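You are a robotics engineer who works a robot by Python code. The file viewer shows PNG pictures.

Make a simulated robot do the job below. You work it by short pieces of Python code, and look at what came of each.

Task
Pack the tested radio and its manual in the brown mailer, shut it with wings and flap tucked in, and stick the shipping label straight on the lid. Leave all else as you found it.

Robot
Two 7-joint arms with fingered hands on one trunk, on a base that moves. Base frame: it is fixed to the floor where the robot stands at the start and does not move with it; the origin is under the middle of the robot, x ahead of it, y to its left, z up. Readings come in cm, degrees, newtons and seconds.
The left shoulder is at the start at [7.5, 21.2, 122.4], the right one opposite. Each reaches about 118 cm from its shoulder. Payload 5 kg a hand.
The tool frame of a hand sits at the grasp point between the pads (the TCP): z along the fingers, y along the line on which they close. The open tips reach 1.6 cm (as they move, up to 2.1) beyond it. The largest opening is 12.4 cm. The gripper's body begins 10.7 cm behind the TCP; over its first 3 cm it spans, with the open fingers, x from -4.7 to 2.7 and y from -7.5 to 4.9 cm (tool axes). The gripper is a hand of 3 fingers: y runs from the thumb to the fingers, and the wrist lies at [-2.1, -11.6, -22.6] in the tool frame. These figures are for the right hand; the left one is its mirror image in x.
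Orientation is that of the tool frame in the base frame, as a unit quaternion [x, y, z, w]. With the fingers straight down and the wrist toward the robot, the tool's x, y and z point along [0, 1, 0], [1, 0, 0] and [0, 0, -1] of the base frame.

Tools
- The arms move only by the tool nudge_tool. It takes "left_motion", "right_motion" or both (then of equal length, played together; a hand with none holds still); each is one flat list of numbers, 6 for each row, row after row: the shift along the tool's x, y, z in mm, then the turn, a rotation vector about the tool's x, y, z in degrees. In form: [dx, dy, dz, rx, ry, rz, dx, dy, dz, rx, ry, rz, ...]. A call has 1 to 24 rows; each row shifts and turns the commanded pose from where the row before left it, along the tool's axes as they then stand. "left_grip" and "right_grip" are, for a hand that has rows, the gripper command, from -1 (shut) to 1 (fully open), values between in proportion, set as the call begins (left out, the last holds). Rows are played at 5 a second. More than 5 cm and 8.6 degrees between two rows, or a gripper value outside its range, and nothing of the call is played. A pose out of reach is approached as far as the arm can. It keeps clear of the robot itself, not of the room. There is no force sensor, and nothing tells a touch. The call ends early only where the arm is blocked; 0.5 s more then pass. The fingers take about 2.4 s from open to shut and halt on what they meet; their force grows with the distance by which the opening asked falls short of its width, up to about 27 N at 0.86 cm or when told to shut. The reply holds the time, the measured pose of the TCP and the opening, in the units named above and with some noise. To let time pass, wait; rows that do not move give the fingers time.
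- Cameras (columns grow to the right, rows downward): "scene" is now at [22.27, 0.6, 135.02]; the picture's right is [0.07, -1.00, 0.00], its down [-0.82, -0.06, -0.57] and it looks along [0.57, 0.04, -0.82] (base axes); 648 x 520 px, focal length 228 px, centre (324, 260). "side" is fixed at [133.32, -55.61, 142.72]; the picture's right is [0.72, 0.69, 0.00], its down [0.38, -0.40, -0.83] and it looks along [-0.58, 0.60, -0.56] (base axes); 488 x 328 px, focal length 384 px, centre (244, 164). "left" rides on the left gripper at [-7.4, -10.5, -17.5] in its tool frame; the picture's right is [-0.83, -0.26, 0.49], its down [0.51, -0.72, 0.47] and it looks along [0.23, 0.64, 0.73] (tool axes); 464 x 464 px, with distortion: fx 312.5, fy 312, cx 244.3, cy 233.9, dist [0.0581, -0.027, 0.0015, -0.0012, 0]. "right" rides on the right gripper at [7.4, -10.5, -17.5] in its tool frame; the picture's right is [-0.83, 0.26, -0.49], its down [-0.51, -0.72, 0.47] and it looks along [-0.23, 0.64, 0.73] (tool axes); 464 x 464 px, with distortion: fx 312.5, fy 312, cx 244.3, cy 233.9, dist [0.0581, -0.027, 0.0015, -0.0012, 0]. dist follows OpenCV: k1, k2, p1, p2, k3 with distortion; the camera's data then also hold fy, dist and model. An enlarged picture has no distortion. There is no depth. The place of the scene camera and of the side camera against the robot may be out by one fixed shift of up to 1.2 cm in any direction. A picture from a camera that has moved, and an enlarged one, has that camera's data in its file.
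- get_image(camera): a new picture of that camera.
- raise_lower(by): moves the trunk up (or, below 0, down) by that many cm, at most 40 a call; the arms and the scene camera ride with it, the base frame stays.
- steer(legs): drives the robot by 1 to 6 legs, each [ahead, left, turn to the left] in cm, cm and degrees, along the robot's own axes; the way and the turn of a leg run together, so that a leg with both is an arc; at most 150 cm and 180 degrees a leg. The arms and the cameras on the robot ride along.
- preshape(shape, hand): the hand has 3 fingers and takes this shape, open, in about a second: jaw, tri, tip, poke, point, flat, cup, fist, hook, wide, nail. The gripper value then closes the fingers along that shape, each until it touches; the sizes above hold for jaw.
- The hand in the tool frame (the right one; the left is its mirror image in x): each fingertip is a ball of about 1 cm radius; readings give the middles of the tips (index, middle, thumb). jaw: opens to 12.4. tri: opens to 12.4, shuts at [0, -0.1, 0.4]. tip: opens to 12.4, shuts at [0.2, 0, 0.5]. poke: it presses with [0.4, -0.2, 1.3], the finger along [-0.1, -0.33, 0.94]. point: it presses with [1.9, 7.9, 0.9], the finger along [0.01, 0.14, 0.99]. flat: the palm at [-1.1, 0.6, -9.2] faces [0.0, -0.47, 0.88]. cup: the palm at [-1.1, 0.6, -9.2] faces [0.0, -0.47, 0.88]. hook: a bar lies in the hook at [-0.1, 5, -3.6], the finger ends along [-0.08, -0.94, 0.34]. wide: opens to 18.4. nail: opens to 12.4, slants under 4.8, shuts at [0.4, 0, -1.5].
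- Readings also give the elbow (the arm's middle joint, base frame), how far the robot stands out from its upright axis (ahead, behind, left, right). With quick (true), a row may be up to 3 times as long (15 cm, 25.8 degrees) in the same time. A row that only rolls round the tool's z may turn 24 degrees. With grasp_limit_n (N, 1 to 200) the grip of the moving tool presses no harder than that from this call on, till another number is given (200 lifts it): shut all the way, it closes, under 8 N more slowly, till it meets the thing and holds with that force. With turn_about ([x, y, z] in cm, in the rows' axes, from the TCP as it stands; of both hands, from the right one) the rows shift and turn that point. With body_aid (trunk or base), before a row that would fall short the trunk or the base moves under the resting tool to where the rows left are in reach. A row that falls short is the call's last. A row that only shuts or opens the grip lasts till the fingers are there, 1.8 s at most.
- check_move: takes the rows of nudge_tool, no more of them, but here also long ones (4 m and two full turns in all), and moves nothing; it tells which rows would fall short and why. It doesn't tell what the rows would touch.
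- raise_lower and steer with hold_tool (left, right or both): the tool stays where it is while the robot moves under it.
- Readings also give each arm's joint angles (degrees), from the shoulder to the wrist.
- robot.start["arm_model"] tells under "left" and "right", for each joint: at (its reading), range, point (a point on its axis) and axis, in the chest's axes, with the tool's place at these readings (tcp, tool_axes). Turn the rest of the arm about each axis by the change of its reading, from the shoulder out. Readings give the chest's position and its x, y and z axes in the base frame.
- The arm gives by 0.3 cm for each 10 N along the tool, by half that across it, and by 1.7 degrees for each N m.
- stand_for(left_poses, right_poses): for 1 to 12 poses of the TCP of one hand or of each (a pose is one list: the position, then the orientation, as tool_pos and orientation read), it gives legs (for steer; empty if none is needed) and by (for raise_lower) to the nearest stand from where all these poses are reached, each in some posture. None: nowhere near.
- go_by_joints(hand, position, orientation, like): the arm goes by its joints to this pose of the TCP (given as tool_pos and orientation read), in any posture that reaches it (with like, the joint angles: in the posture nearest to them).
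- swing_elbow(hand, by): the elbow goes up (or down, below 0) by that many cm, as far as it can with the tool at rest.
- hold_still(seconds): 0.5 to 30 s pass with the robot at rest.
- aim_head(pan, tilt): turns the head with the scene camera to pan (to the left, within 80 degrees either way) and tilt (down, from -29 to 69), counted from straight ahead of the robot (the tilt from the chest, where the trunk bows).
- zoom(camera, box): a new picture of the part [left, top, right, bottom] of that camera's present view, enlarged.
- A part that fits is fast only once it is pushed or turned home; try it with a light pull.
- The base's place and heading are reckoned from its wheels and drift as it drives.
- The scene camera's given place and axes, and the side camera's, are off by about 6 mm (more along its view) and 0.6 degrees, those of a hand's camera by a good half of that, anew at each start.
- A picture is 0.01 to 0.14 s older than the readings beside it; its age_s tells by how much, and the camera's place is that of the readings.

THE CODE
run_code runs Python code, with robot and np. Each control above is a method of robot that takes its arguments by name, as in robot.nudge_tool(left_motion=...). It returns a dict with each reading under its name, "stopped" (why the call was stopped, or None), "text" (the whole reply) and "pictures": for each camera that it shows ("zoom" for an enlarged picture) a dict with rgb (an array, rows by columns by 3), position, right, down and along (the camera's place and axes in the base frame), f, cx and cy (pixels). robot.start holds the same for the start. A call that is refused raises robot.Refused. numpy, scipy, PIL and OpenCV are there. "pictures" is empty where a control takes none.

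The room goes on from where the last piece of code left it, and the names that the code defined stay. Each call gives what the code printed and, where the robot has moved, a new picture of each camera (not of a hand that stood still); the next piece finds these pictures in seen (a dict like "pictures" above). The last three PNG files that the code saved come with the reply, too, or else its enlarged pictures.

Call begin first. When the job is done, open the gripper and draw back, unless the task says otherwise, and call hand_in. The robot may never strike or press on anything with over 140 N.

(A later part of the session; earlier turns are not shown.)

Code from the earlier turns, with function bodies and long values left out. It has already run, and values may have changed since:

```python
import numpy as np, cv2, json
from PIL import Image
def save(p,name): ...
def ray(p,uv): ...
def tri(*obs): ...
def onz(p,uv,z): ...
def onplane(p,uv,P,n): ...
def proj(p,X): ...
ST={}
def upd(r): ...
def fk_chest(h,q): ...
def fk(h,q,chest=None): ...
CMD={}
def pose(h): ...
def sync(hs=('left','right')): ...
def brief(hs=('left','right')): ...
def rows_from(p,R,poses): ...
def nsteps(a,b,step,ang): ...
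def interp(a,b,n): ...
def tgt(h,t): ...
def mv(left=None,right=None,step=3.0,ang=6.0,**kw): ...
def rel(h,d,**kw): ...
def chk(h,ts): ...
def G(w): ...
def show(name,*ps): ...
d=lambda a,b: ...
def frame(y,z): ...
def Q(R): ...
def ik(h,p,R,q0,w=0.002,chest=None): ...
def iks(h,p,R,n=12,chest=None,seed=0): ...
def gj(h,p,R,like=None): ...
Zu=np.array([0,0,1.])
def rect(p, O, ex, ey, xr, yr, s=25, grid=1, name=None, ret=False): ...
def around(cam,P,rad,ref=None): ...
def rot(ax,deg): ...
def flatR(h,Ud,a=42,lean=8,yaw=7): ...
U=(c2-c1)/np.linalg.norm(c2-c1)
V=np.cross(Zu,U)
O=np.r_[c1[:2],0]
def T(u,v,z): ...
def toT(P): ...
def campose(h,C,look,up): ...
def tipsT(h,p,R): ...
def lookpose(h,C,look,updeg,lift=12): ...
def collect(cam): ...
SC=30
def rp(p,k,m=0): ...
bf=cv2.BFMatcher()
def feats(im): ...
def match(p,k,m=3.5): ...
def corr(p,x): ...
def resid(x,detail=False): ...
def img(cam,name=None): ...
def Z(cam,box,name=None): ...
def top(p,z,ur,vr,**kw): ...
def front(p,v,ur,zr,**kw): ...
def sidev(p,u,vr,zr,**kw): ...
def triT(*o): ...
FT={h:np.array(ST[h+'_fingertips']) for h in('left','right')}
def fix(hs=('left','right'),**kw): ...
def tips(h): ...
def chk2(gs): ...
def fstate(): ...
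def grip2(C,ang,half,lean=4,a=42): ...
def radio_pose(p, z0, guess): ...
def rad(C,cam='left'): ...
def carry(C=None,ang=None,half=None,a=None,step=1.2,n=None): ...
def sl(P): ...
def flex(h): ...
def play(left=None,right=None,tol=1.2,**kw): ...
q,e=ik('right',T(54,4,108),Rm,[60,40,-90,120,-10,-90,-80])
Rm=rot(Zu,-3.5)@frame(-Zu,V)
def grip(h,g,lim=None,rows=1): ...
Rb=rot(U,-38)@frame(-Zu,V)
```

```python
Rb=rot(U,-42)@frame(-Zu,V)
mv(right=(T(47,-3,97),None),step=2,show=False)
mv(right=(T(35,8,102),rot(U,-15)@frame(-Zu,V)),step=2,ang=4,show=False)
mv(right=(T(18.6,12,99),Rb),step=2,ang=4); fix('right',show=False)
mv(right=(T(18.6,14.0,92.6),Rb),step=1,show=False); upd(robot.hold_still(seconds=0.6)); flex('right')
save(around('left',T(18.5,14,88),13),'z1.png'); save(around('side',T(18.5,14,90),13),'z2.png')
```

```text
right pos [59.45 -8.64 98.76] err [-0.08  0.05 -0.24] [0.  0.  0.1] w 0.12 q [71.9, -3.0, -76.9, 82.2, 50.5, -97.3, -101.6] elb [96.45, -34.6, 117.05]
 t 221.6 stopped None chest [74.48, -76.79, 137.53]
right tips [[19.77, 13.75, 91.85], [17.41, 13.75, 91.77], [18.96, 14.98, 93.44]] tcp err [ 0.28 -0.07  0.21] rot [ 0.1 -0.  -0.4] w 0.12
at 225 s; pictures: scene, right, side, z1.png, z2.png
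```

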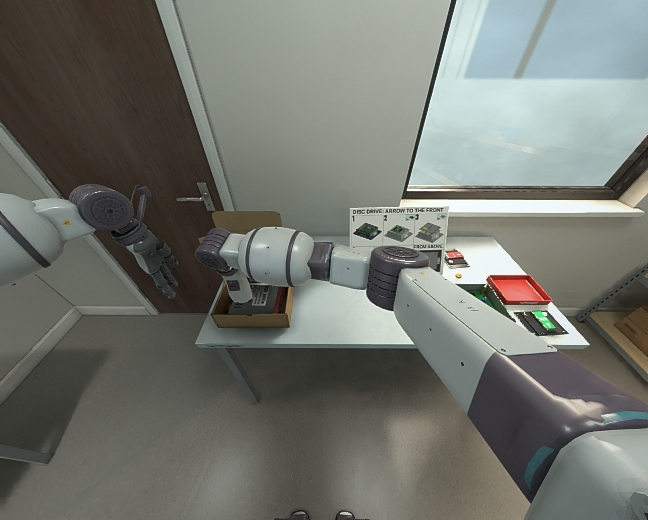

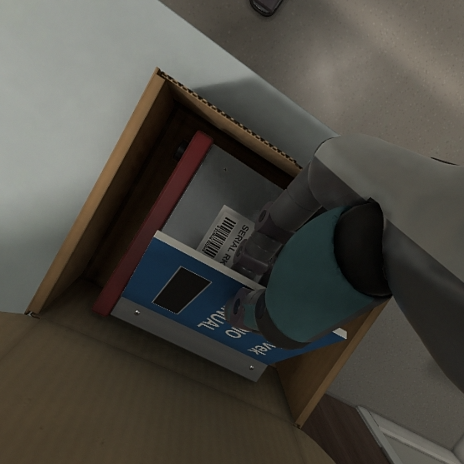

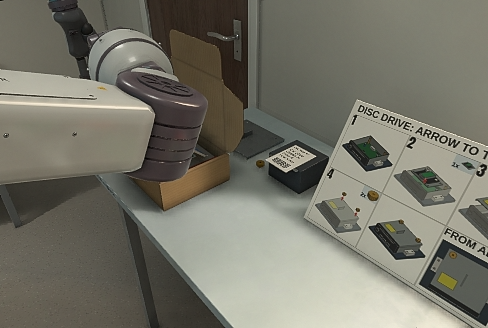

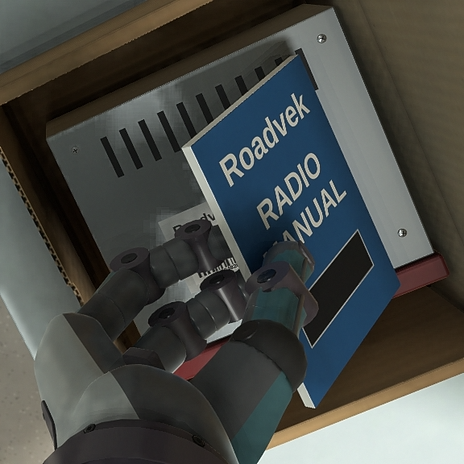

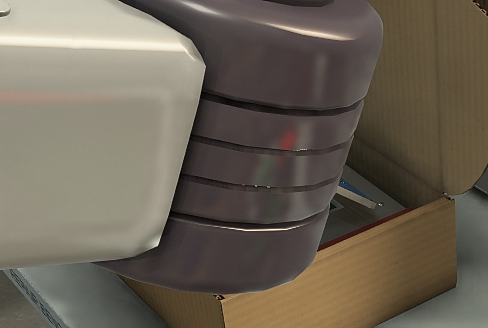

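```python
mv(right=(T(17.8,14.0,91.5),Rb),step=0.4,show=False); upd(robot.hold_still(seconds=0.4))
grip('right',G(3.0)); upd(robot.hold_still(seconds=0.4)); flex('right')
save(around('left',T(18.5,14,88),13),'z1.png')
Rb2=rot(U,-58)@frame(-Zu,V)
mv(right=(T(17.8,13.3,89.3),Rb2),step=0.6,ang=3,show=False); upd(robot.hold_still(seconds=0.4)); flex('right')
save(around('left',T(18.5,14,88),13),'z2.png')
```

```text
Traceback (most recent call last):
  File "code44", line 1, in <module>
    mv(right=(T(17.8,14.0,91.5),Rb),step=0.4,show=False); upd(robot.hold_still(seconds=0.4))
                                                              ~~~~~~~~~~~~~~~~^^^^^^^^^^^^^
Refused: 0.4 is not a number from 0.5 to 30
at 227 s; pictures: scene, right, side
```

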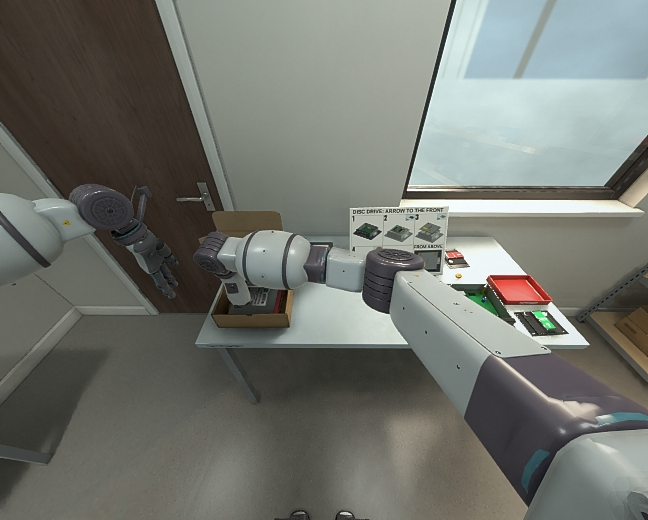

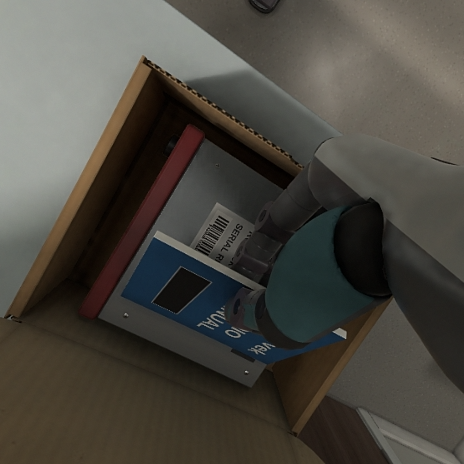

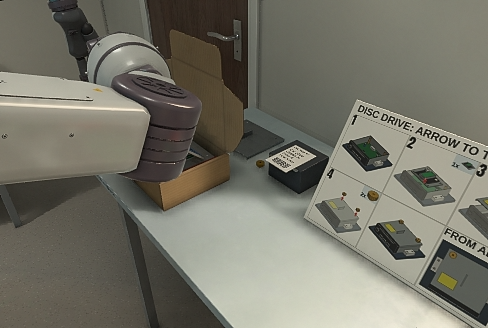

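```python
def wait(s=0.5): upd(robot.hold_still(seconds=max(0.5,s)))
grip('right',G(3.0)); wait(); flex('right')
save(around('left',T(18.5,14,88),13),'z1.png')
Rb2=rot(U,-55)@frame(-Zu,V)
mv(right=(T(17.8,13.3,89.0),Rb2),step=0.6,ang=3,show=False); wait(); flex('right')
save(around('left',T(18.5,14,88),13),'z2.png')
```

```text
right w 2.92 [[0.94, 2.39, 0.52], [-1.53, 2.47, 0.48], [0.0, -2.58, 0.3]] None
right tips [[18.99, 12.78, 89.69], [16.52, 12.71, 89.66], [18.08, 15.93, 93.54]] tcp err [ 0.26 -0.01  0.32] rot [ 0.2  0.1 -0.4] w 2.92
right tips [[18.89, 11.57, 87.79], [16.42, 11.5, 87.77], [17.97, 15.52, 90.83]] tcp err [ 0.16 -0.07  0.59] rot [ 0.1 -0.1 -0.3] w 2.96
at 231 s; pictures: scene, right, side, z1.png, z2.png
```

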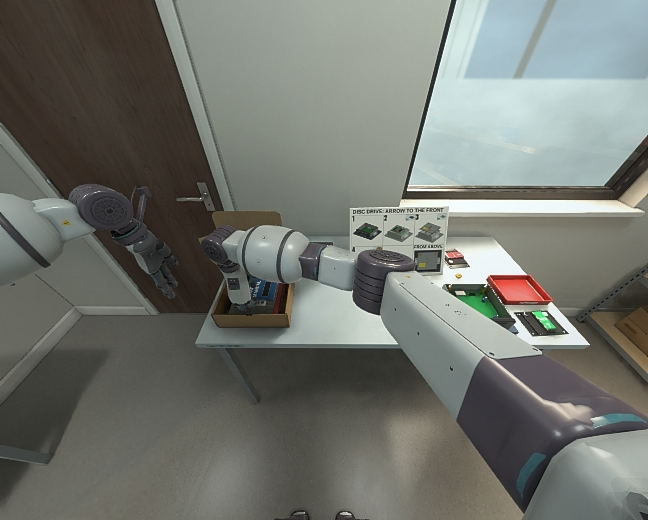

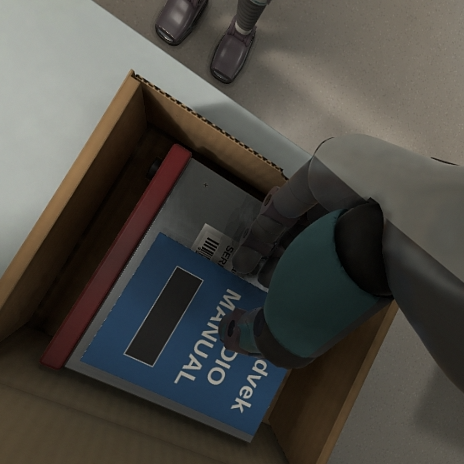

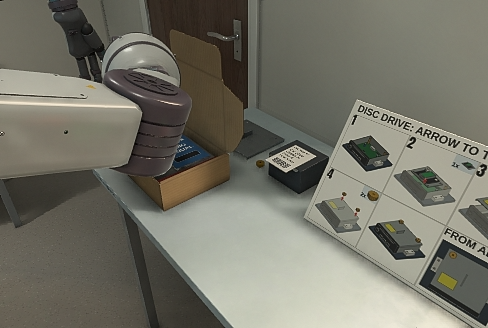

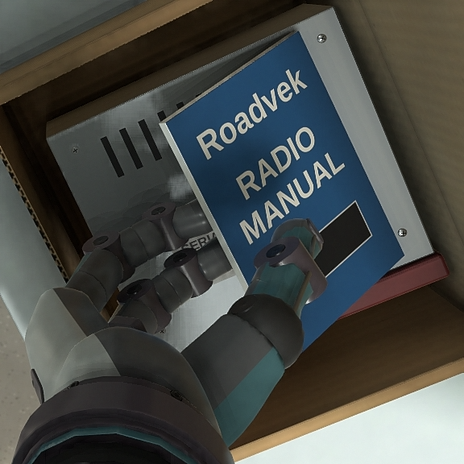

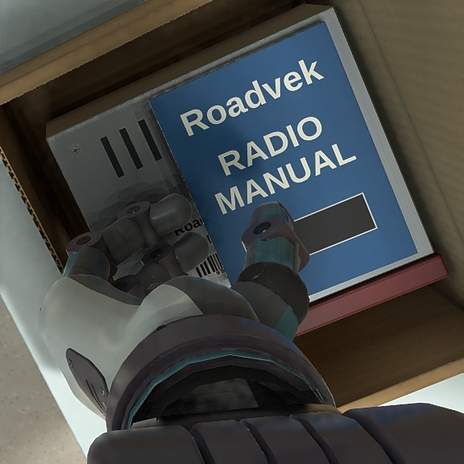

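```python
sync('right'); rel('right',4*Zu,step=1,show=False); mv(right=(T(25,6,102),None),show=False); mv(right=(T(55,4,112),rot(U,-45)@frame(-Zu,V)))
upd(robot.preshape(shape='flat',hand='right')); wait(1); sync()
L1=around('scene',T(19,25,100),20); L2=img('left')
front(L1,24.9,(-4,42),(85,119),s=22,name='z1.png')
v=around('scene',T(18.5,15,88),16); top(v,88.3,(3,35),(2,28),s=30,name='z2.png')
save(around('side',T(19,22,98),22),'z3.png')
```

```text
right pos [ 94.1  -22.41 111.9 ] err [-0.1  -0.05 -0.1 ] [-0.2  0.   0.1] w 2.97 q [87.8, 43.9, -80.2, 125.6, 77.6, -95.1, -99.7] elb [131.75, -46.53, 131.51]
 t 236.2 stopped None chest [74.38, -76.79, 137.63]
at 238 s; pictures: scene, right, side, z1.png, z2.png, z3.png
```

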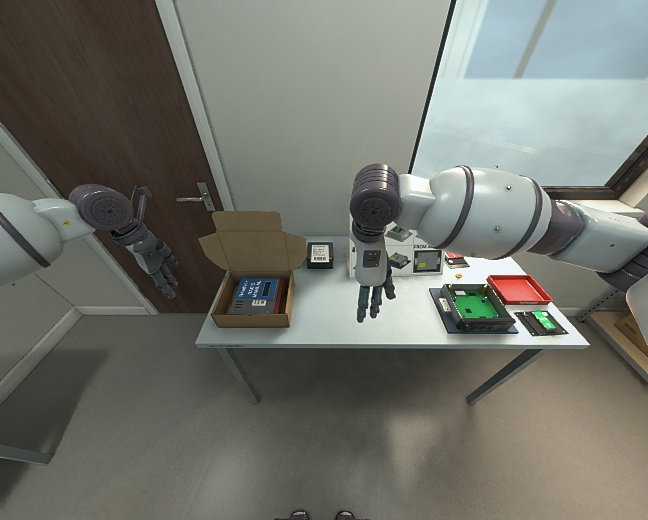

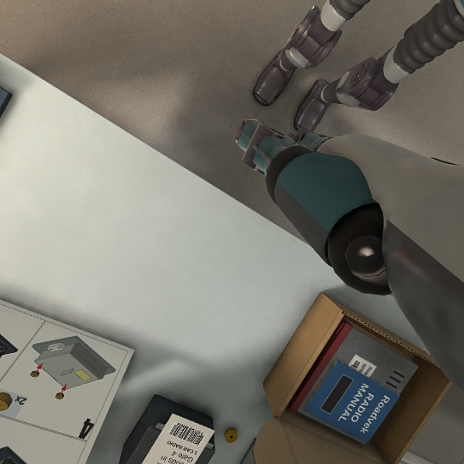

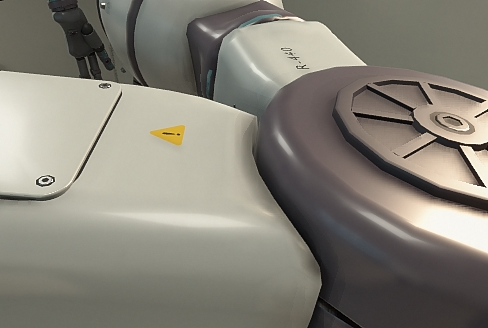

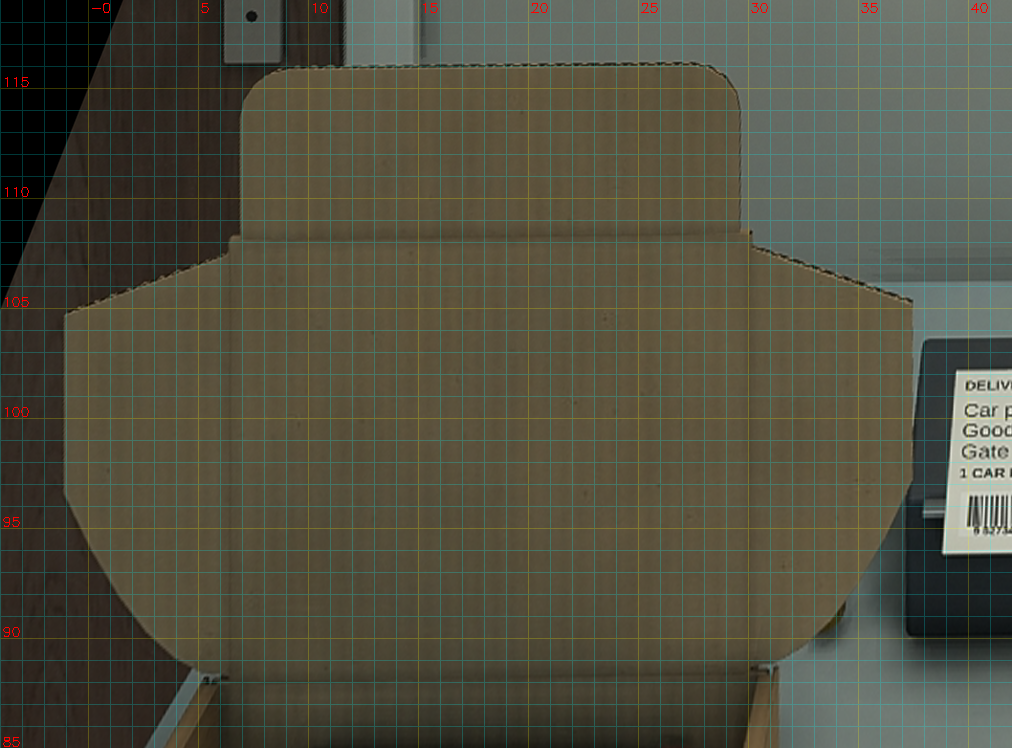

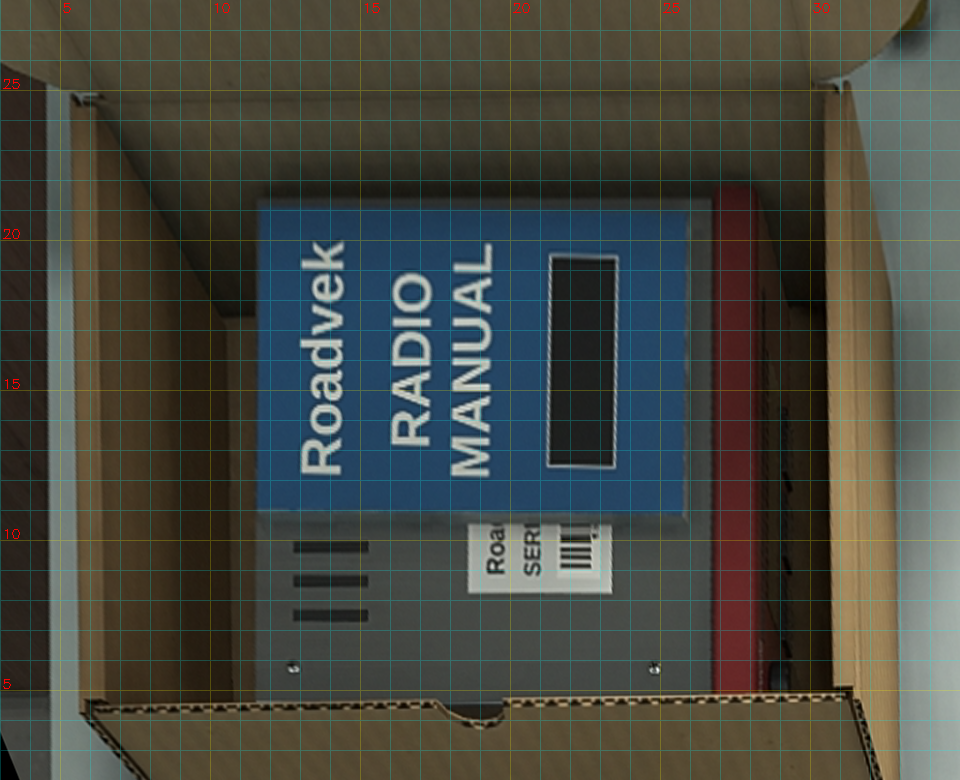

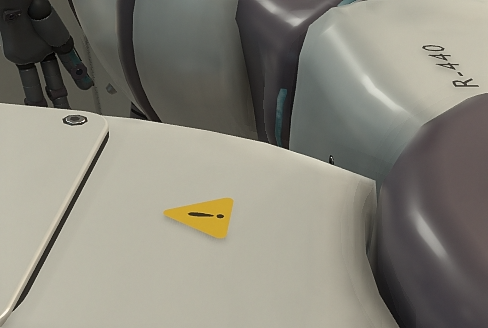

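```python
def planepts(p,z,uc,vc,a,b):
    im=rect(p,T(uc,vc,z),U,V,(-a,a),(-b,b),s=SC,grid=0,ret=True); k,d=feats(im)
    return np.array([[uc-a+x.pt[0]/SC,vc+b-x.pt[1]/SC] for x in k]),d
REG={}
REG['manual']=(85.8,18,18,8,6)+planepts(v,85.8,18,18,8,6)
lb=around('scene',T(42,38,87.5),10); REG['label']=(87.5,42,38,5,7)+planepts(lb,87.5,42,38,5,7)
top(lb,87.5,(32,52),(28,50),s=36,name='z1.png')
mv(left=(CMD['left'][0]+10*Zu,None),show=False)
r=upd(robot.steer(legs=[[0,23,0]])); wait(1); sync(); brief(); print(ST['robot x, y, heading'],toT(np.r_[ST['robot x, y, heading'][:2],0]))
def regist(keys,cam='scene'):
    A=[];Bm=[]
    for k in keys:
        z,uc,vc,a,b,P,d=REG[k]; p=around(cam,T(uc,vc,z),max(a,b)+4); P2,d2=planepts(p,z,uc,vc,a+3,b+3)
        ms=[x for x,y in bf.knnMatch(d,d2,k=2) if x.distance<0.75*y.distance]
        a_=P[[m.queryIdx for m in ms]]; b_=P2[[m.trainIdx for m in ms]]
        Mx,inl=cv2.estimateAffinePartial2D(a_,b_,ransacReprojThreshold=0.12); inl=inl.ravel()>0
        print(k,inl.sum(),'shift',(b_[inl]-a_[inl]).mean(0).round(2),'rot',np.degrees(np.arctan2(Mx[1,0],Mx[0,0])).round(2)); A.append(a_[inl]);Bm.append(b_[inl])
    A=np.vstack(A);Bm=np.vstack(Bm); ca,cb=A.mean(0),Bm.mean(0); Hm=(A-ca).T@(Bm-cb); th=np.arctan2(Hm[0,1]-Hm[1,0],Hm[0,0]+Hm[1,1])
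    R2=np.array([[np.cos(th),-np.sin(th)],[np.sin(th),np.cos(th)]]); return np.degrees(th),cb-R2@ca
th,t=regist(['manual','label']); print(th,t)
```

```text
left pos [ 26.15  -9.67 117.7 ] err [0. 0. 0.] [0. 0. 0.] w 0.0 q [87.6, 76.8, -73.3, 112.5, -83.9, 86.0, -48.5] elb [-11.16, -46.83, 135.93]
right pos [ 72.06 -19.1  111.86] err [0. 0. 0.] [0. 0. 0.] w 11.92 q [87.8, 43.8, -80.2, 125.5, 77.6, -95.2, -99.7] elb [109.6, -43.62, 131.42]
 t 242.8 stopped None chest [52.36, -73.24, 137.8]
[52.25, -71.98, 81.2] [ 21.4468013  -51.64345955   0.        ]
manual 129 shift [-0.19 -0.  ] rot 0.06
label 14 shift [5.1  0.59] rot 0.0
-3.8720221579309486 [-0.98809211  1.30598107]
at 243 s; pictures: scene, right, left, side, z1.png
```

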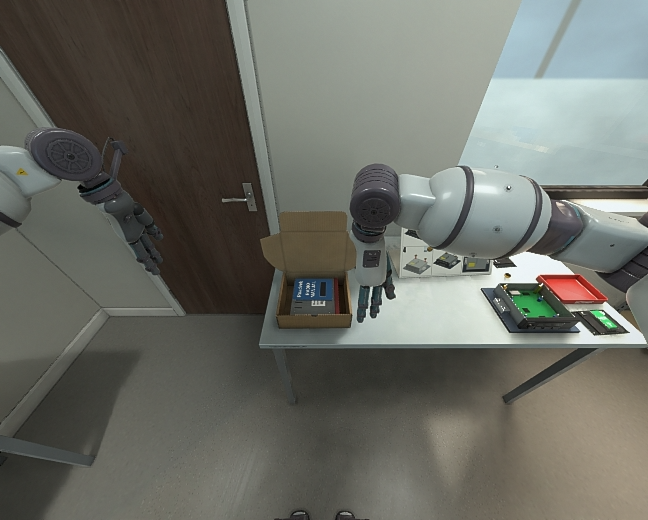

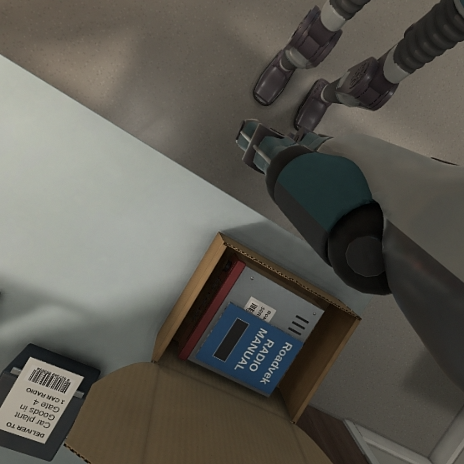

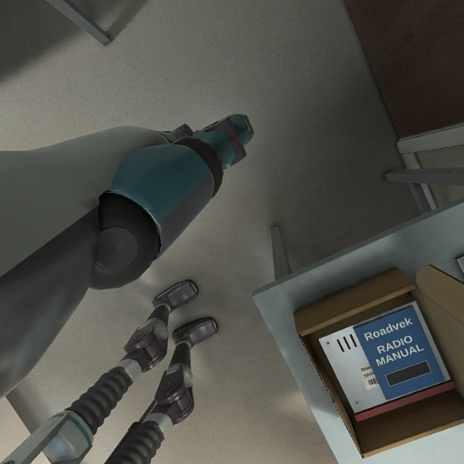

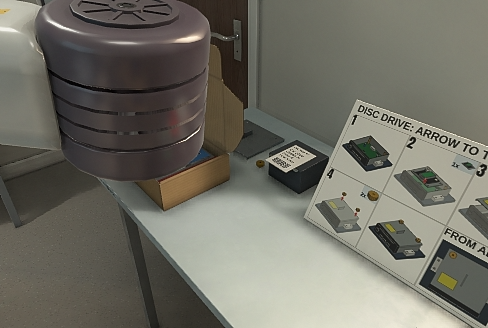

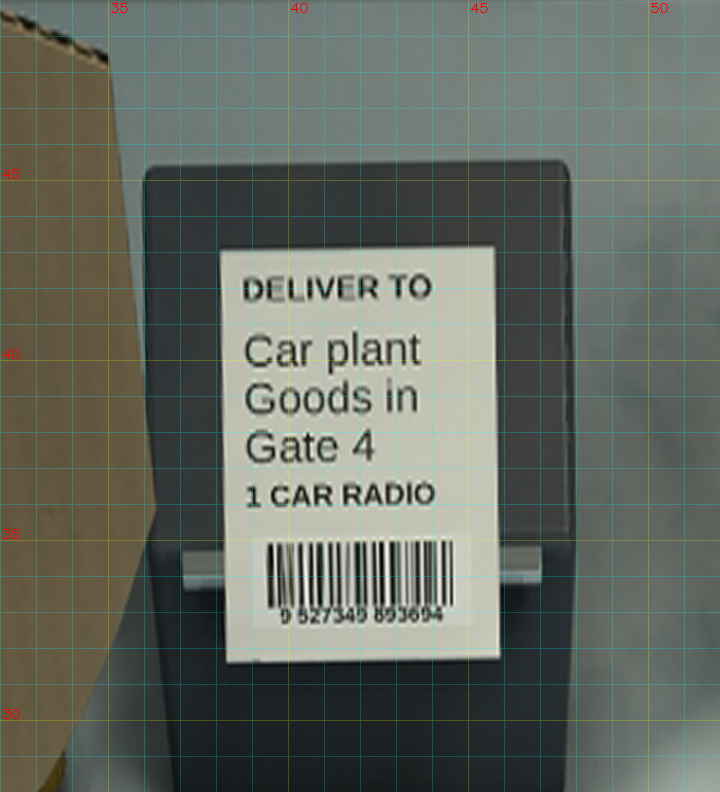

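```python
O=O-0.19*U
BX=dict(o=T(18.35,24.85,88.3),yaw=1.0)
def BF():
    A=rot(Zu,BX['yaw'])@U; return np.stack([A,np.cross(Zu,A),Zu],1)
def Bp(a,b,c): return BX['o']+BF()@np.array([a,b,c],float)
def Bd(a,b,c): d=BF()@np.array([a,b,c],float); return d/np.linalg.norm(d)
def toB(P): return (np.array(P)-BX['o'])@BF()
def tipsB(h):
    p,R=pose(h); return toB(p+np.array(ST[h+'_fingertips'])@R.T).round(2)
def handR(f,n,a=42):
    f=np.array(f,float); f/=np.linalg.norm(f); n=np.array(n,float); n-=f*(n@f); n/=np.linalg.norm(n)
    ca,sa=np.cos(np.radians(a)),np.sin(np.radians(a)); return frame(ca*f-sa*n, sa*f+ca*n)
def at(h,P,R,k=0): return (np.array(P)-R@FT[h][k],R)
def parts(h,p,R):
    s=1 if h=='right' else -1
    return {k:toB(p+R@np.array(v)).round(1).tolist() for k,v in dict(index=FT[h][0],middle=FT[h][1],thumb=FT[h][2],wrist=[-2.1*s,-11.6,-22.6]).items()}
RwR=handR(Bd(-0.5,0,-0.87),Bd(0,-1,0)); RwL=handR(Bd(0.5,0,-0.87),Bd(0,-1,0))
RsL=handR(Bd(0.35,0.55,-0.75),Bd(0,-1,0))
print(parts('right',*at('right',Bp(17.5,2,13),RwR))); print(parts('left',*at('left',Bp(-5,-1.2,15),RsL,1)))
for h,ts in(('right',[at('right',Bp(24,-12,17),RwR),at('right',Bp(17.5,2,13),RwR),at('right',Bp(8,-5,13),RwR)]),('left',[at('left',Bp(-8,-12,17),RsL,1),at('left',Bp(-5,-1.2,15),RsL,1),at('left',Bp(-17.5,2,13),RwL)])):
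    print(h,ST[h+'_joint angles'])
    for t in ts: print([(round(m),q.round(0).tolist(),toB(e).round(0).tolist()) for m,q,e in iks(h,*t,8)[:3]])
```

```text
{'index': [17.5, 2.0, 13.0], 'middle': [19.5, 2.4, 10.4], 'thumb': [17.3, 0.8, 19.6], 'wrist': [35.9, 0.9, 37.6]}
{'index': [-2.5, -2.3, 17.2], 'middle': [-5.0, -1.2, 15.0], 'thumb': [-1.0, -6.3, 22.2], 'wrist': [-16.4, -20.1, 38.0]}
right [87.8, 43.8, -80.2, 125.5, 77.6, -95.2, -99.7]
[(25, [68.0, 59.0, -58.0, 97.0, 106.0, -90.0, 32.0], [63.0, -52.0, 37.0]), (24, [67.0, 58.0, -57.0, 97.0, -74.0, 91.0, -148.0], [63.0, -52.0, 37.0]), (22, [76.0, 61.0, -69.0, 97.0, -70.0, 86.0, -150.0], [64.0, -52.0, 40.0])]
[(24, [76.0, 40.0, -65.0, 72.0, 102.0, -91.0, 24.0], [52.0, -40.0, 36.0]), (17, [72.0, 39.0, -58.0, 72.0, -82.0, 94.0, -155.0], [51.0, -40.0, 34.0]), (16, [80.0, 41.0, -73.0, 72.0, -73.0, 87.0, -156.0], [53.0, -40.0, 38.0])]
[(31, [74.0, 42.0, -68.0, 88.0, 102.0, -84.0, 38.0], [53.0, -41.0, 35.0]), (30, [77.0, 42.0, -73.0, 88.0, -75.0, 81.0, -142.0], [54.0, -41.0, 37.0]), (29, [82.0, 43.0, -80.0, 88.0, -72.0, 77.0, -143.0], [54.0, -41.0, 39.0])]
left [87.6, 76.8, -73.3, 112.5, -83.9, 86.0, -48.5]
[(14, [66.0, 60.0, -66.0, 130.0, -118.0, 65.0, -106.0], [-58.0, -52.0, 36.0]), (14, [59.0, 59.0, -59.0, 130.0, -118.0, 69.0, -108.0], [-58.0, -52.0, 33.0]), (14, [39.0, 46.0, -33.0, 130.0, 57.0, -85.0, 62.0], [-52.0, -55.0, 21.0])]
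[(31, [75.0, 51.0, -75.0, 113.0, -115.0, 60.0, -111.0], [-53.0, -44.0, 37.0]), (31, [67.0, 49.0, -66.0, 113.0, -116.0, 65.0, -114.0], [-53.0, -45.0, 33.0]), (31, [75.0, 51.0, -76.0, 113.0, 66.0, -60.0, 69.0], [-53.0, -44.0, 37.0])]
[(23, [74.0, 45.0, -63.0, 71.0, 103.0, -92.0, 21.0], [-50.0, -41.0, 36.0]), (14, [70.0, 43.0, -55.0, 71.0, -82.0, 96.0, -158.0], [-49.0, -41.0, 34.0]), (12, [78.0, 46.0, -70.0, 71.0, -73.0, 89.0, -160.0], [-50.0, -41.0, 38.0])]
at 243 s; pictures: none, as the robot has not moved
```

```python
t=at('right',Bp(26,-16,20),RwR)
mv(right=at('right',Bp(28,-18,20),handR(Bd(-0.2,0,-1),Bd(-1,0,0))),show=False); mv(right=t)
tL=at('left',Bp(-22,-18,24),handR(Bd(0.4,0.2,-0.85),Bd(0,-1,0)))
q,e=ik('left',*tL,[70,60,-60,115,95,-85,45]); print(q.round(),e)
gj('left',*tL,like=q); print(tipsB('left'),tipsB('right'))
```

```text
SHORT right time: 246.1
left_tool_pos: [26.11, -9.65, 117.68]
left_orientation: [-0.618, 0.669, -0.275, 0.308]
left_gripper_width: 0.0
left_shape: flat
left_fingertips: [[-1.69, 11.92, -3.04], [1.43, 13.07, -2.27], [-5.18, 6.98, -5.81]]
left_joint angles: [87.3, 76.7, -73.5, 112.4, -84.0, 85.9, -48.6]
left_elbo
right pos [ 75.35 -18.55 115.1 ] err [-2.22 -0.44 -1.84] [ -4.8  -3.8 -33.9] w 11.92 q [93.7, 61.1, -84.8, 125.4, 89.7, -75.3, -172.2] elb [117.18, -55.09, 136.03]
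 t 246.1 stopped None chest [52.18, -73.32, 137.89]
Traceback (most recent call last):
  File "code49", line 2, in <module>
    mv(right=at('right',Bp(28,-18,20),handR(Bd(-0.2,0,-1),Bd(-1,0,0))),show=False); mv(right=t)
    ~~^^^^^^^^^^^^^^^^^^^^^^^^^^^^^^^^^^^^^^^^^^^^^^^^^^^^^^^^^^^^^^^^^^^^^^^^^^^^
  File "code7", line 41, in mv
    return play(**{h:interp(CMD[h],t,n) for h,t in T.items()},**kw)
  File "code39", line 6, in play
    print('SHORT',h,r['text'][:300]); brief(h); sync(h); raise RuntimeError('short')
                                                         ^^^^^^^^^^^^^^^^^^^^^^^^^^^
RuntimeError: short
at 246 s; pictures: scene, right, side
```

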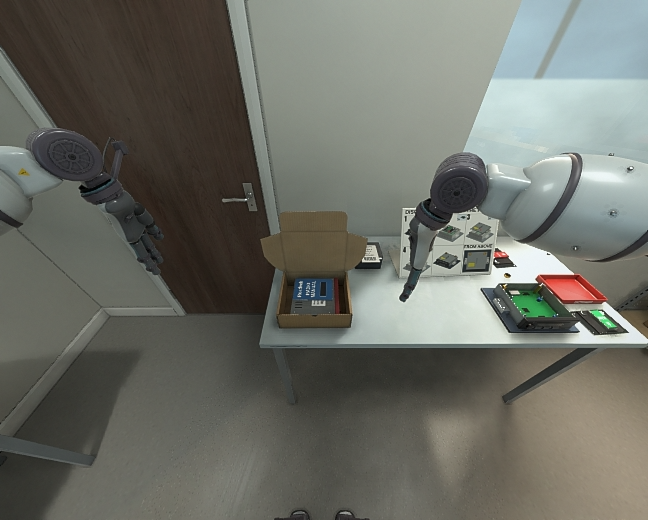

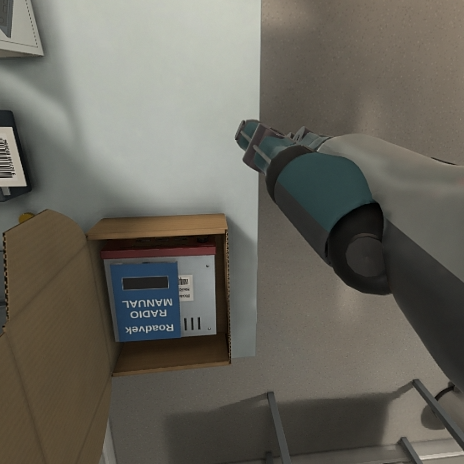

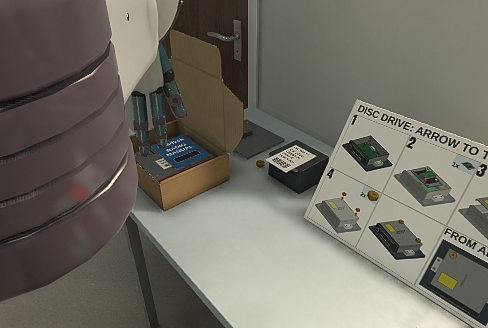

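```python
t=at('right',Bp(26,-16,20),RwR)
q,e=ik('right',*t,[72,62,-62,105,104,-90,32]); print(q.round(),e)
gj('right',*t,like=q)
tL=at('left',Bp(-22,-18,24),handR(Bd(0.4,0.2,-0.85),Bd(0,-1,0)))
q,e=ik('left',*tL,[70,60,-60,115,95,-85,45]); print(q.round(),e)
gj('left',*tL,like=q); print(tipsB('left'),tipsB('right'))
```

```text
[ 70.  65. -61. 103. 111. -89.  32.] 6.452734625380112e-05
right pos [ 87.89 -26.16 113.44] err [0. 0. 0.] [0. 0. 0.] w 11.92 q [69.4, 64.9, -59.2, 102.9, 110.7, -89.7, 32.4] elb [118.3, -60.47, 127.91]
 t 251.5 stopped None chest [52.16, -73.29, 137.86]
[ 68.  75. -56. 118. 104. -80.  41.] 0.00021479760401395658
left pos [ 31.9  -21.46 115.75] err [0. 0. 0.] [0. 0. 0.] w 0.0 q [67.2, 74.9, -54.8, 118.0, 103.8, -80.6, 41.4] elb [-11.17, -46.85, 131.42]
 t 258.0 stopped None chest [52.18, -73.27, 137.84]
[[-21.98 -17.97  23.99]
 [-24.16 -17.49  21.56]
 [-20.92 -20.33  30.2 ]] [[ 25.97 -15.77  20.06]
 [ 27.96 -15.57  17.34]
 [ 25.72 -17.13  26.67]]
at 258 s; pictures: scene, right, left, side
```

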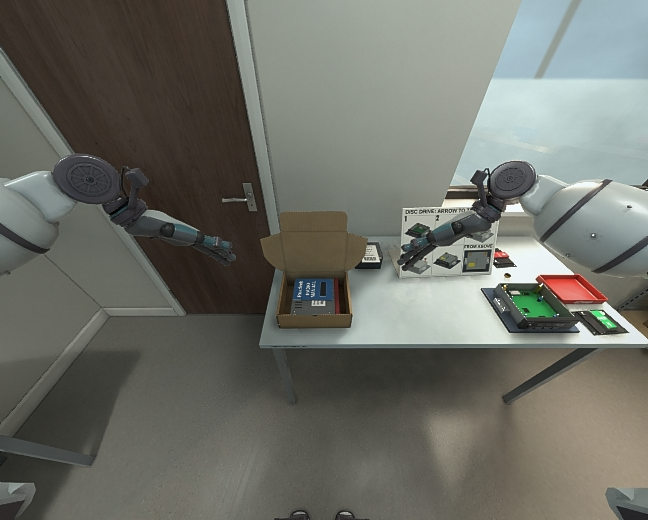

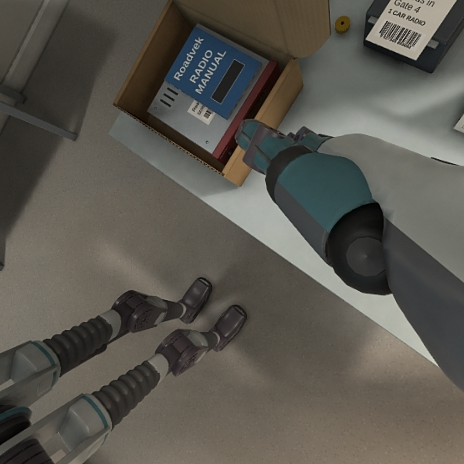

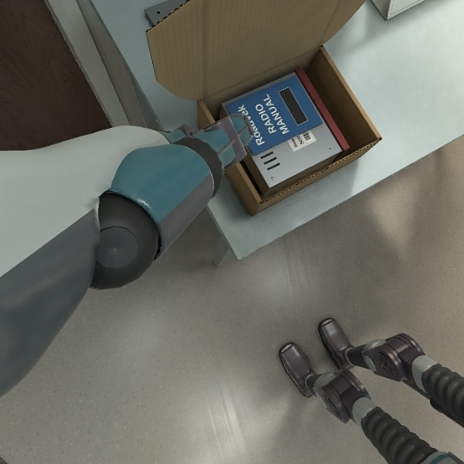

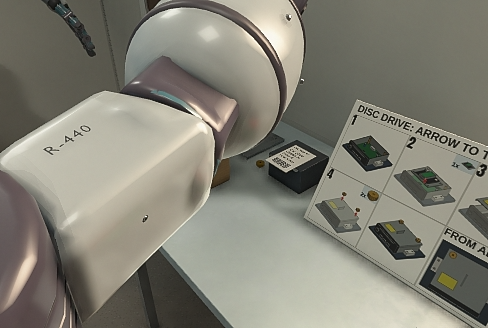

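```python
def wingP(s,phi,c=13,r=5.6,off=1.2):
    ph=np.radians(phi); return Bp(s*(11.85+r*np.cos(ph)+off*np.sin(ph)),0.1-r*np.sin(ph)+off*np.cos(ph),c)
mv(left=at('left',Bp(-4,-6,15),RsL,1),right=at('right',Bp(23.5,3,13.5),RwR),show=False); fix(show=False)
mv(left=at('left',Bp(-4,-1.5,15),RsL,1),right=at('right',Bp(17.5,2.6,13),RwR),step=1,show=False); wait(); print(tipsB('left'),tipsB('right'))
save(around('scene',Bp(3,0,12),20),'z1.png')
play(right=[at('right',wingP(1,p),RwR) for p in np.arange(-8,46,5)],show=False); wait(); flex('right'); flex('left')
save(around('scene',Bp(3,0,12),20),'z2.png')
```

```text
[[-1.33 -2.69 17.21]
 [-3.73 -1.7  15.05]
 [ 0.22 -6.8  22.31]] [[17.49  2.79 13.12]
 [19.49  3.03 10.42]
 [17.21  1.4  19.73]]
right tips [[35.26, 22.61, 101.53], [37.35, 23.06, 98.85], [35.06, 21.36, 108.14]] tcp err [0.07 0.14 0.18] rot [ 0.5 -0.3 -0.1] w 0.0
left tips [[17.18, 22.15, 105.51], [14.75, 23.08, 103.32], [18.8, 18.08, 110.62]] tcp err [ 0.33 -0.16  0.11] rot [-0.  -0.4 -0.1] w 0.0
at 269 s; pictures: scene, right, left, side, z1.png, z2.png
```

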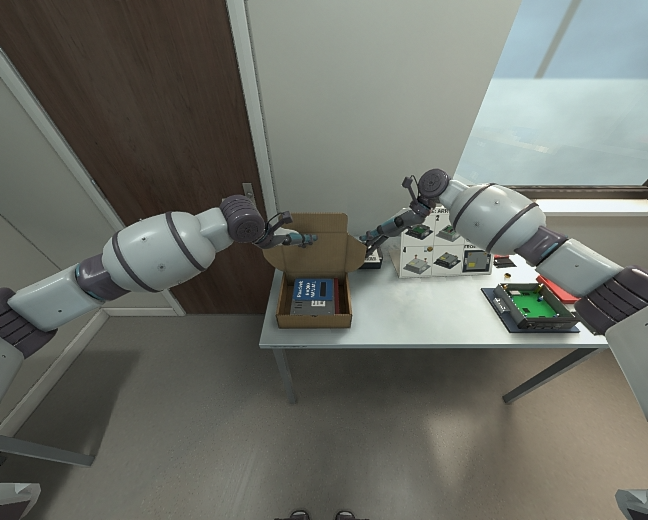

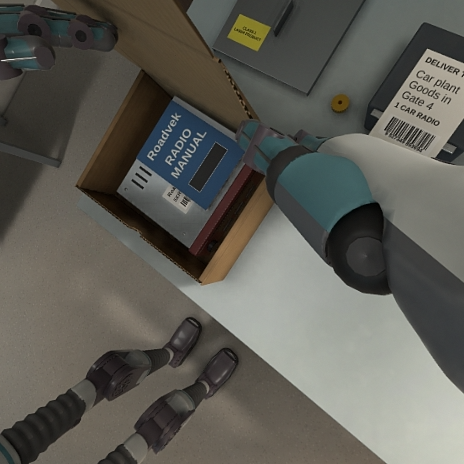

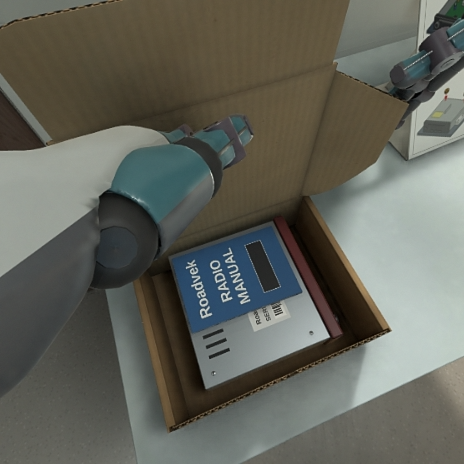

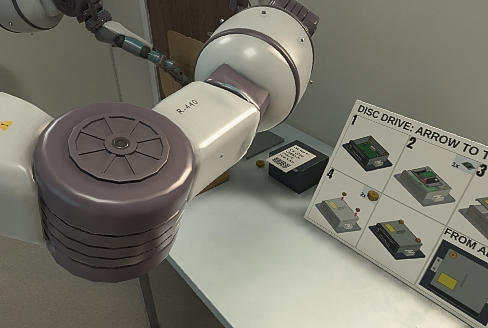

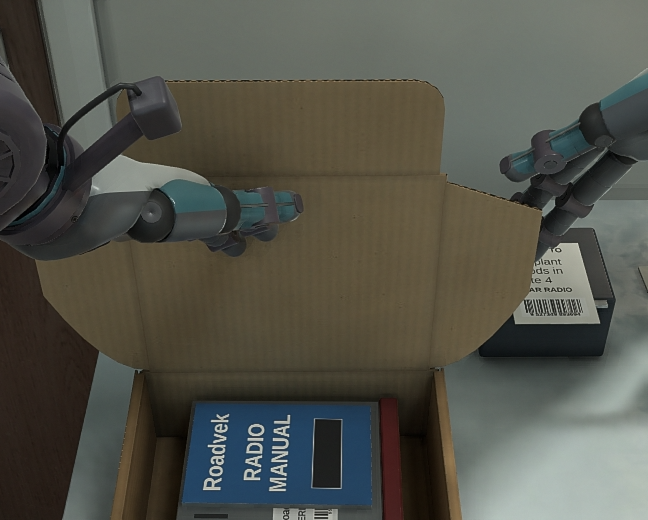

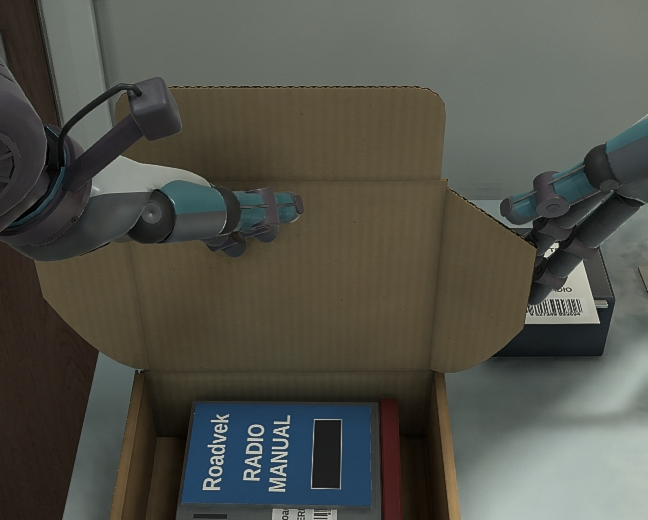

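```python
play(right=[at('right',wingP(1,p),RwR) for p in np.arange(50,96,5)],show=False); wait(); flex('right')
save(around('scene',Bp(3,0,12),20),'z1.png')
play(right=[at('right',wingP(1,p),RwR) for p in np.arange(100,136,5)],show=False); wait(1); flex('right')
save(around('scene',Bp(3,0,12),20),'z2.png')
```

```text
right tips [[31.04, 20.01, 101.52], [33.09, 20.01, 98.64], [30.82, 18.33, 107.94]] tcp err [0.06 0.02 0.01] rot [ 0.2 -0.2  0. ] w 11.9
right tips [[27.11, 20.4, 101.53], [29.18, 20.9, 98.82], [26.92, 19.24, 108.13]] tcp err [0.02 0.13 0.21] rot [ 0.1 -0.1  0.2] w 0.0
at 276 s; pictures: scene, right, side, z1.png, z2.png
```

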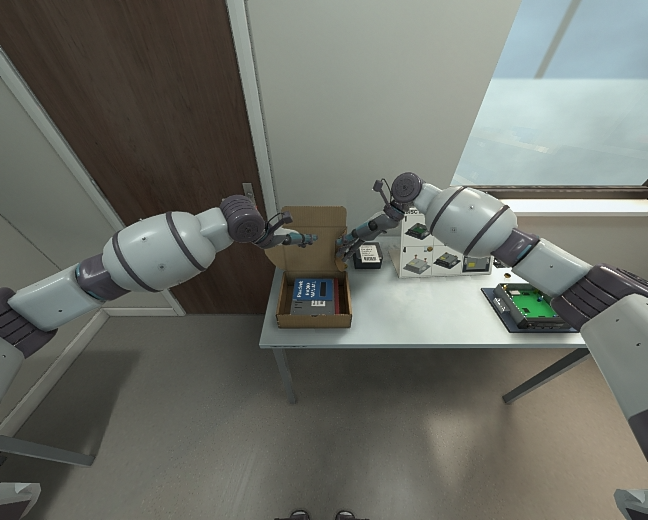

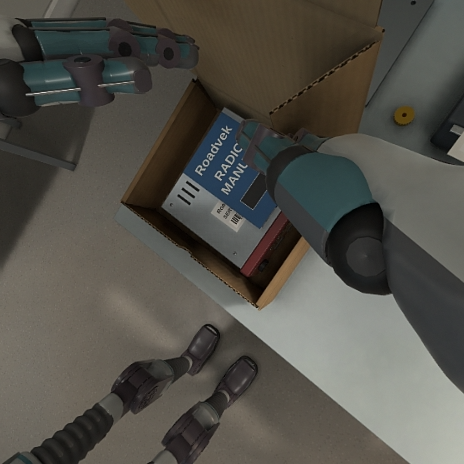

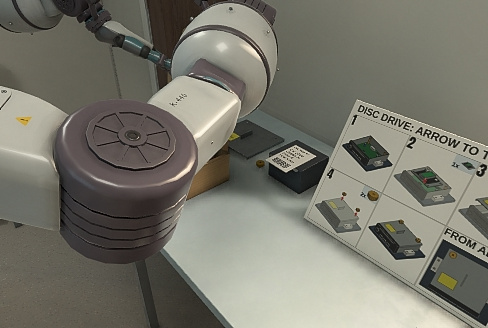

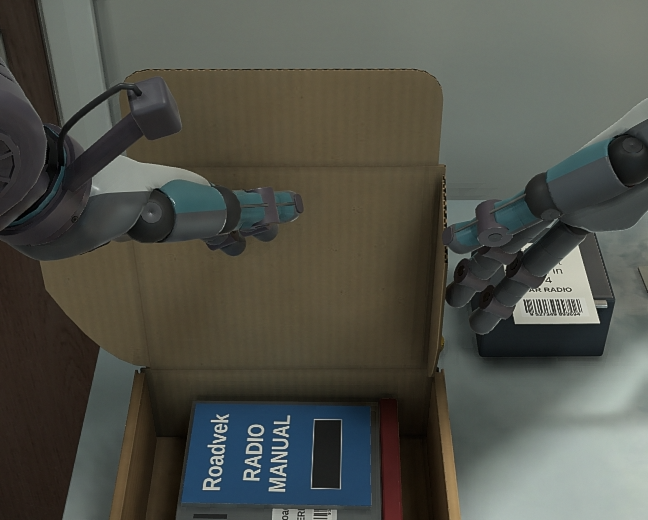

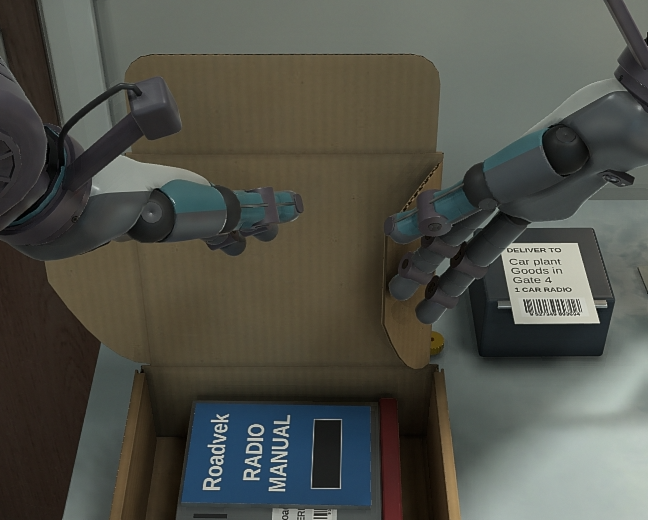

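```python
LL=20.0
def lidpt(th,a,l,d=0):
    # th: opening angle (0 shut, 90 upright); l along the lid from the hinge; d toward the inner side
    t=np.radians(th); e=np.array([0,-np.cos(t),np.sin(t)]); ni=np.array([0,-np.sin(t),-np.cos(t)])
    return Bp(*(np.array([a,0,0])+l*e+d*ni))
def wingpt(th,s,phi,r,l,off=0):
    ph=np.radians(phi); return lidpt(th,s*(11.8+r*np.cos(ph)+off*np.sin(ph)),l,r*np.sin(ph)-off*np.cos(ph))
def flappt(th,psi,a,r,off=0):
    ps=np.radians(psi); return lidpt(th,a,LL+r*np.cos(ps)+off*np.sin(ps),r*np.sin(ps)-off*np.cos(ps))
WO=[(0,19.4),(7.45,16.7),(7.45,8.5),(5.2,4.6),(3.2,1.9),(1.5,0.6),(0,0.1)]
def overlay(p,th,phL,phR,psi,name):
    im=p['rgb'].copy()
    polys=[[lidpt(th,a,l) for a,l in[(-11.85,0),(-11.85,LL),(11.85,LL),(11.85,0)]],[wingpt(th,-1,phL,r,l) for r,l in WO],[wingpt(th,1,phR,r,l) for r,l in WO],[flappt(th,psi,a,r) for a,r in[(-11.4,0),(-11.4,7.8),(11.4,7.8),(11.4,0)]],[Bp(a,b,0) for a,b in[(-12.1,0),(-12.1,-20.15),(12.1,-20.15),(12.1,0)]]]
    for P in polys: cv2.polylines(im,[np.round(proj(p,np.array(P))*16).astype(np.int32)],False,(0,255,0),1,cv2.LINE_AA,4)
    Image.fromarray(im).save(name)
def fit1(p,uv,f,lo,hi):
    xs=np.arange(lo,hi,0.25); e=[np.linalg.norm(proj(p,f(x))[0]-uv) for x in xs]; i=int(np.argmin(e)); return xs[i],round(e[i],1)
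play(right=[at('right',wingP(1,p,off=1.2+(135-p)*0.02),RwR) for p in np.arange(130,20,-7)],show=False); wait(1)
v=around('scene',Bp(3,0,12),20); save(v,'z1.png'); wait(4); v2=around('scene',Bp(3,0,12),20); overlay(v2,90,0,90,0,'z2.png')
```

```text
at 284 s; pictures: scene, right, side, z1.png, z2.png
```

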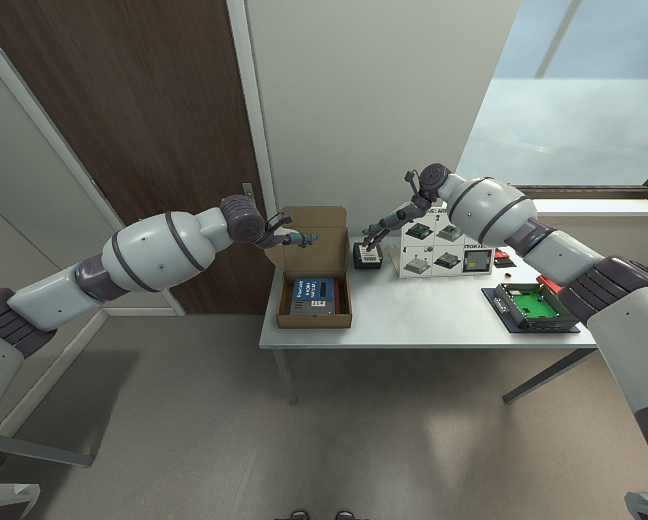

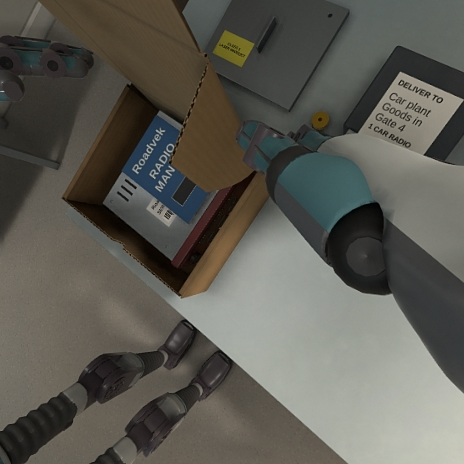

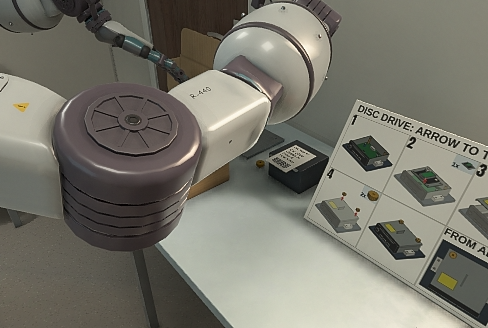

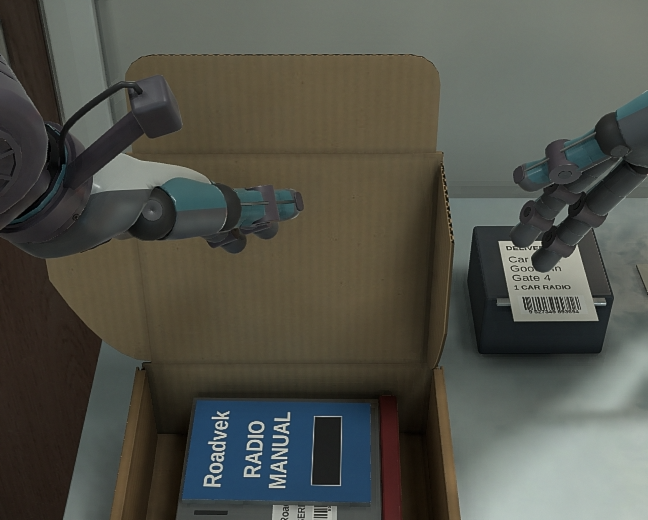

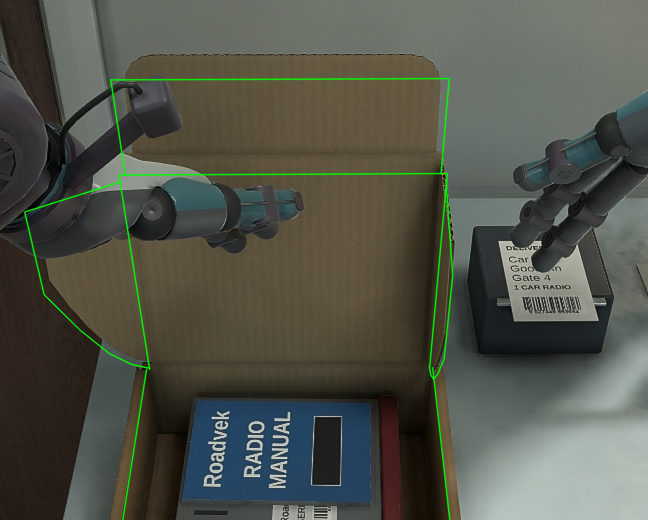

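```python
th,e=fit1(v2,(441.5,152),lambda x:lidpt(x,11.85,20),60,130); print('lid',th,e)
print('wingR',fit1(v2,(454,241),lambda x:wingpt(th,1,x,7.45,16.7),0,180))
vb=around('scene',Bp(0,-10,0),16); rect(vb,Bp(0,0,0),Bd(1,0,0),Bd(0,1,0),(-16,16),(-23,3),s=30,name='z1.png')
vr=around('right',Bp(10,-2,12),12); overlay(vr,th,0,88,0,'z2.png')
```

```text
lid 98.75 1.4
wingR (np.float64(87.75), np.float64(0.6))
at 284 s; pictures: z1.png, z2.png
```

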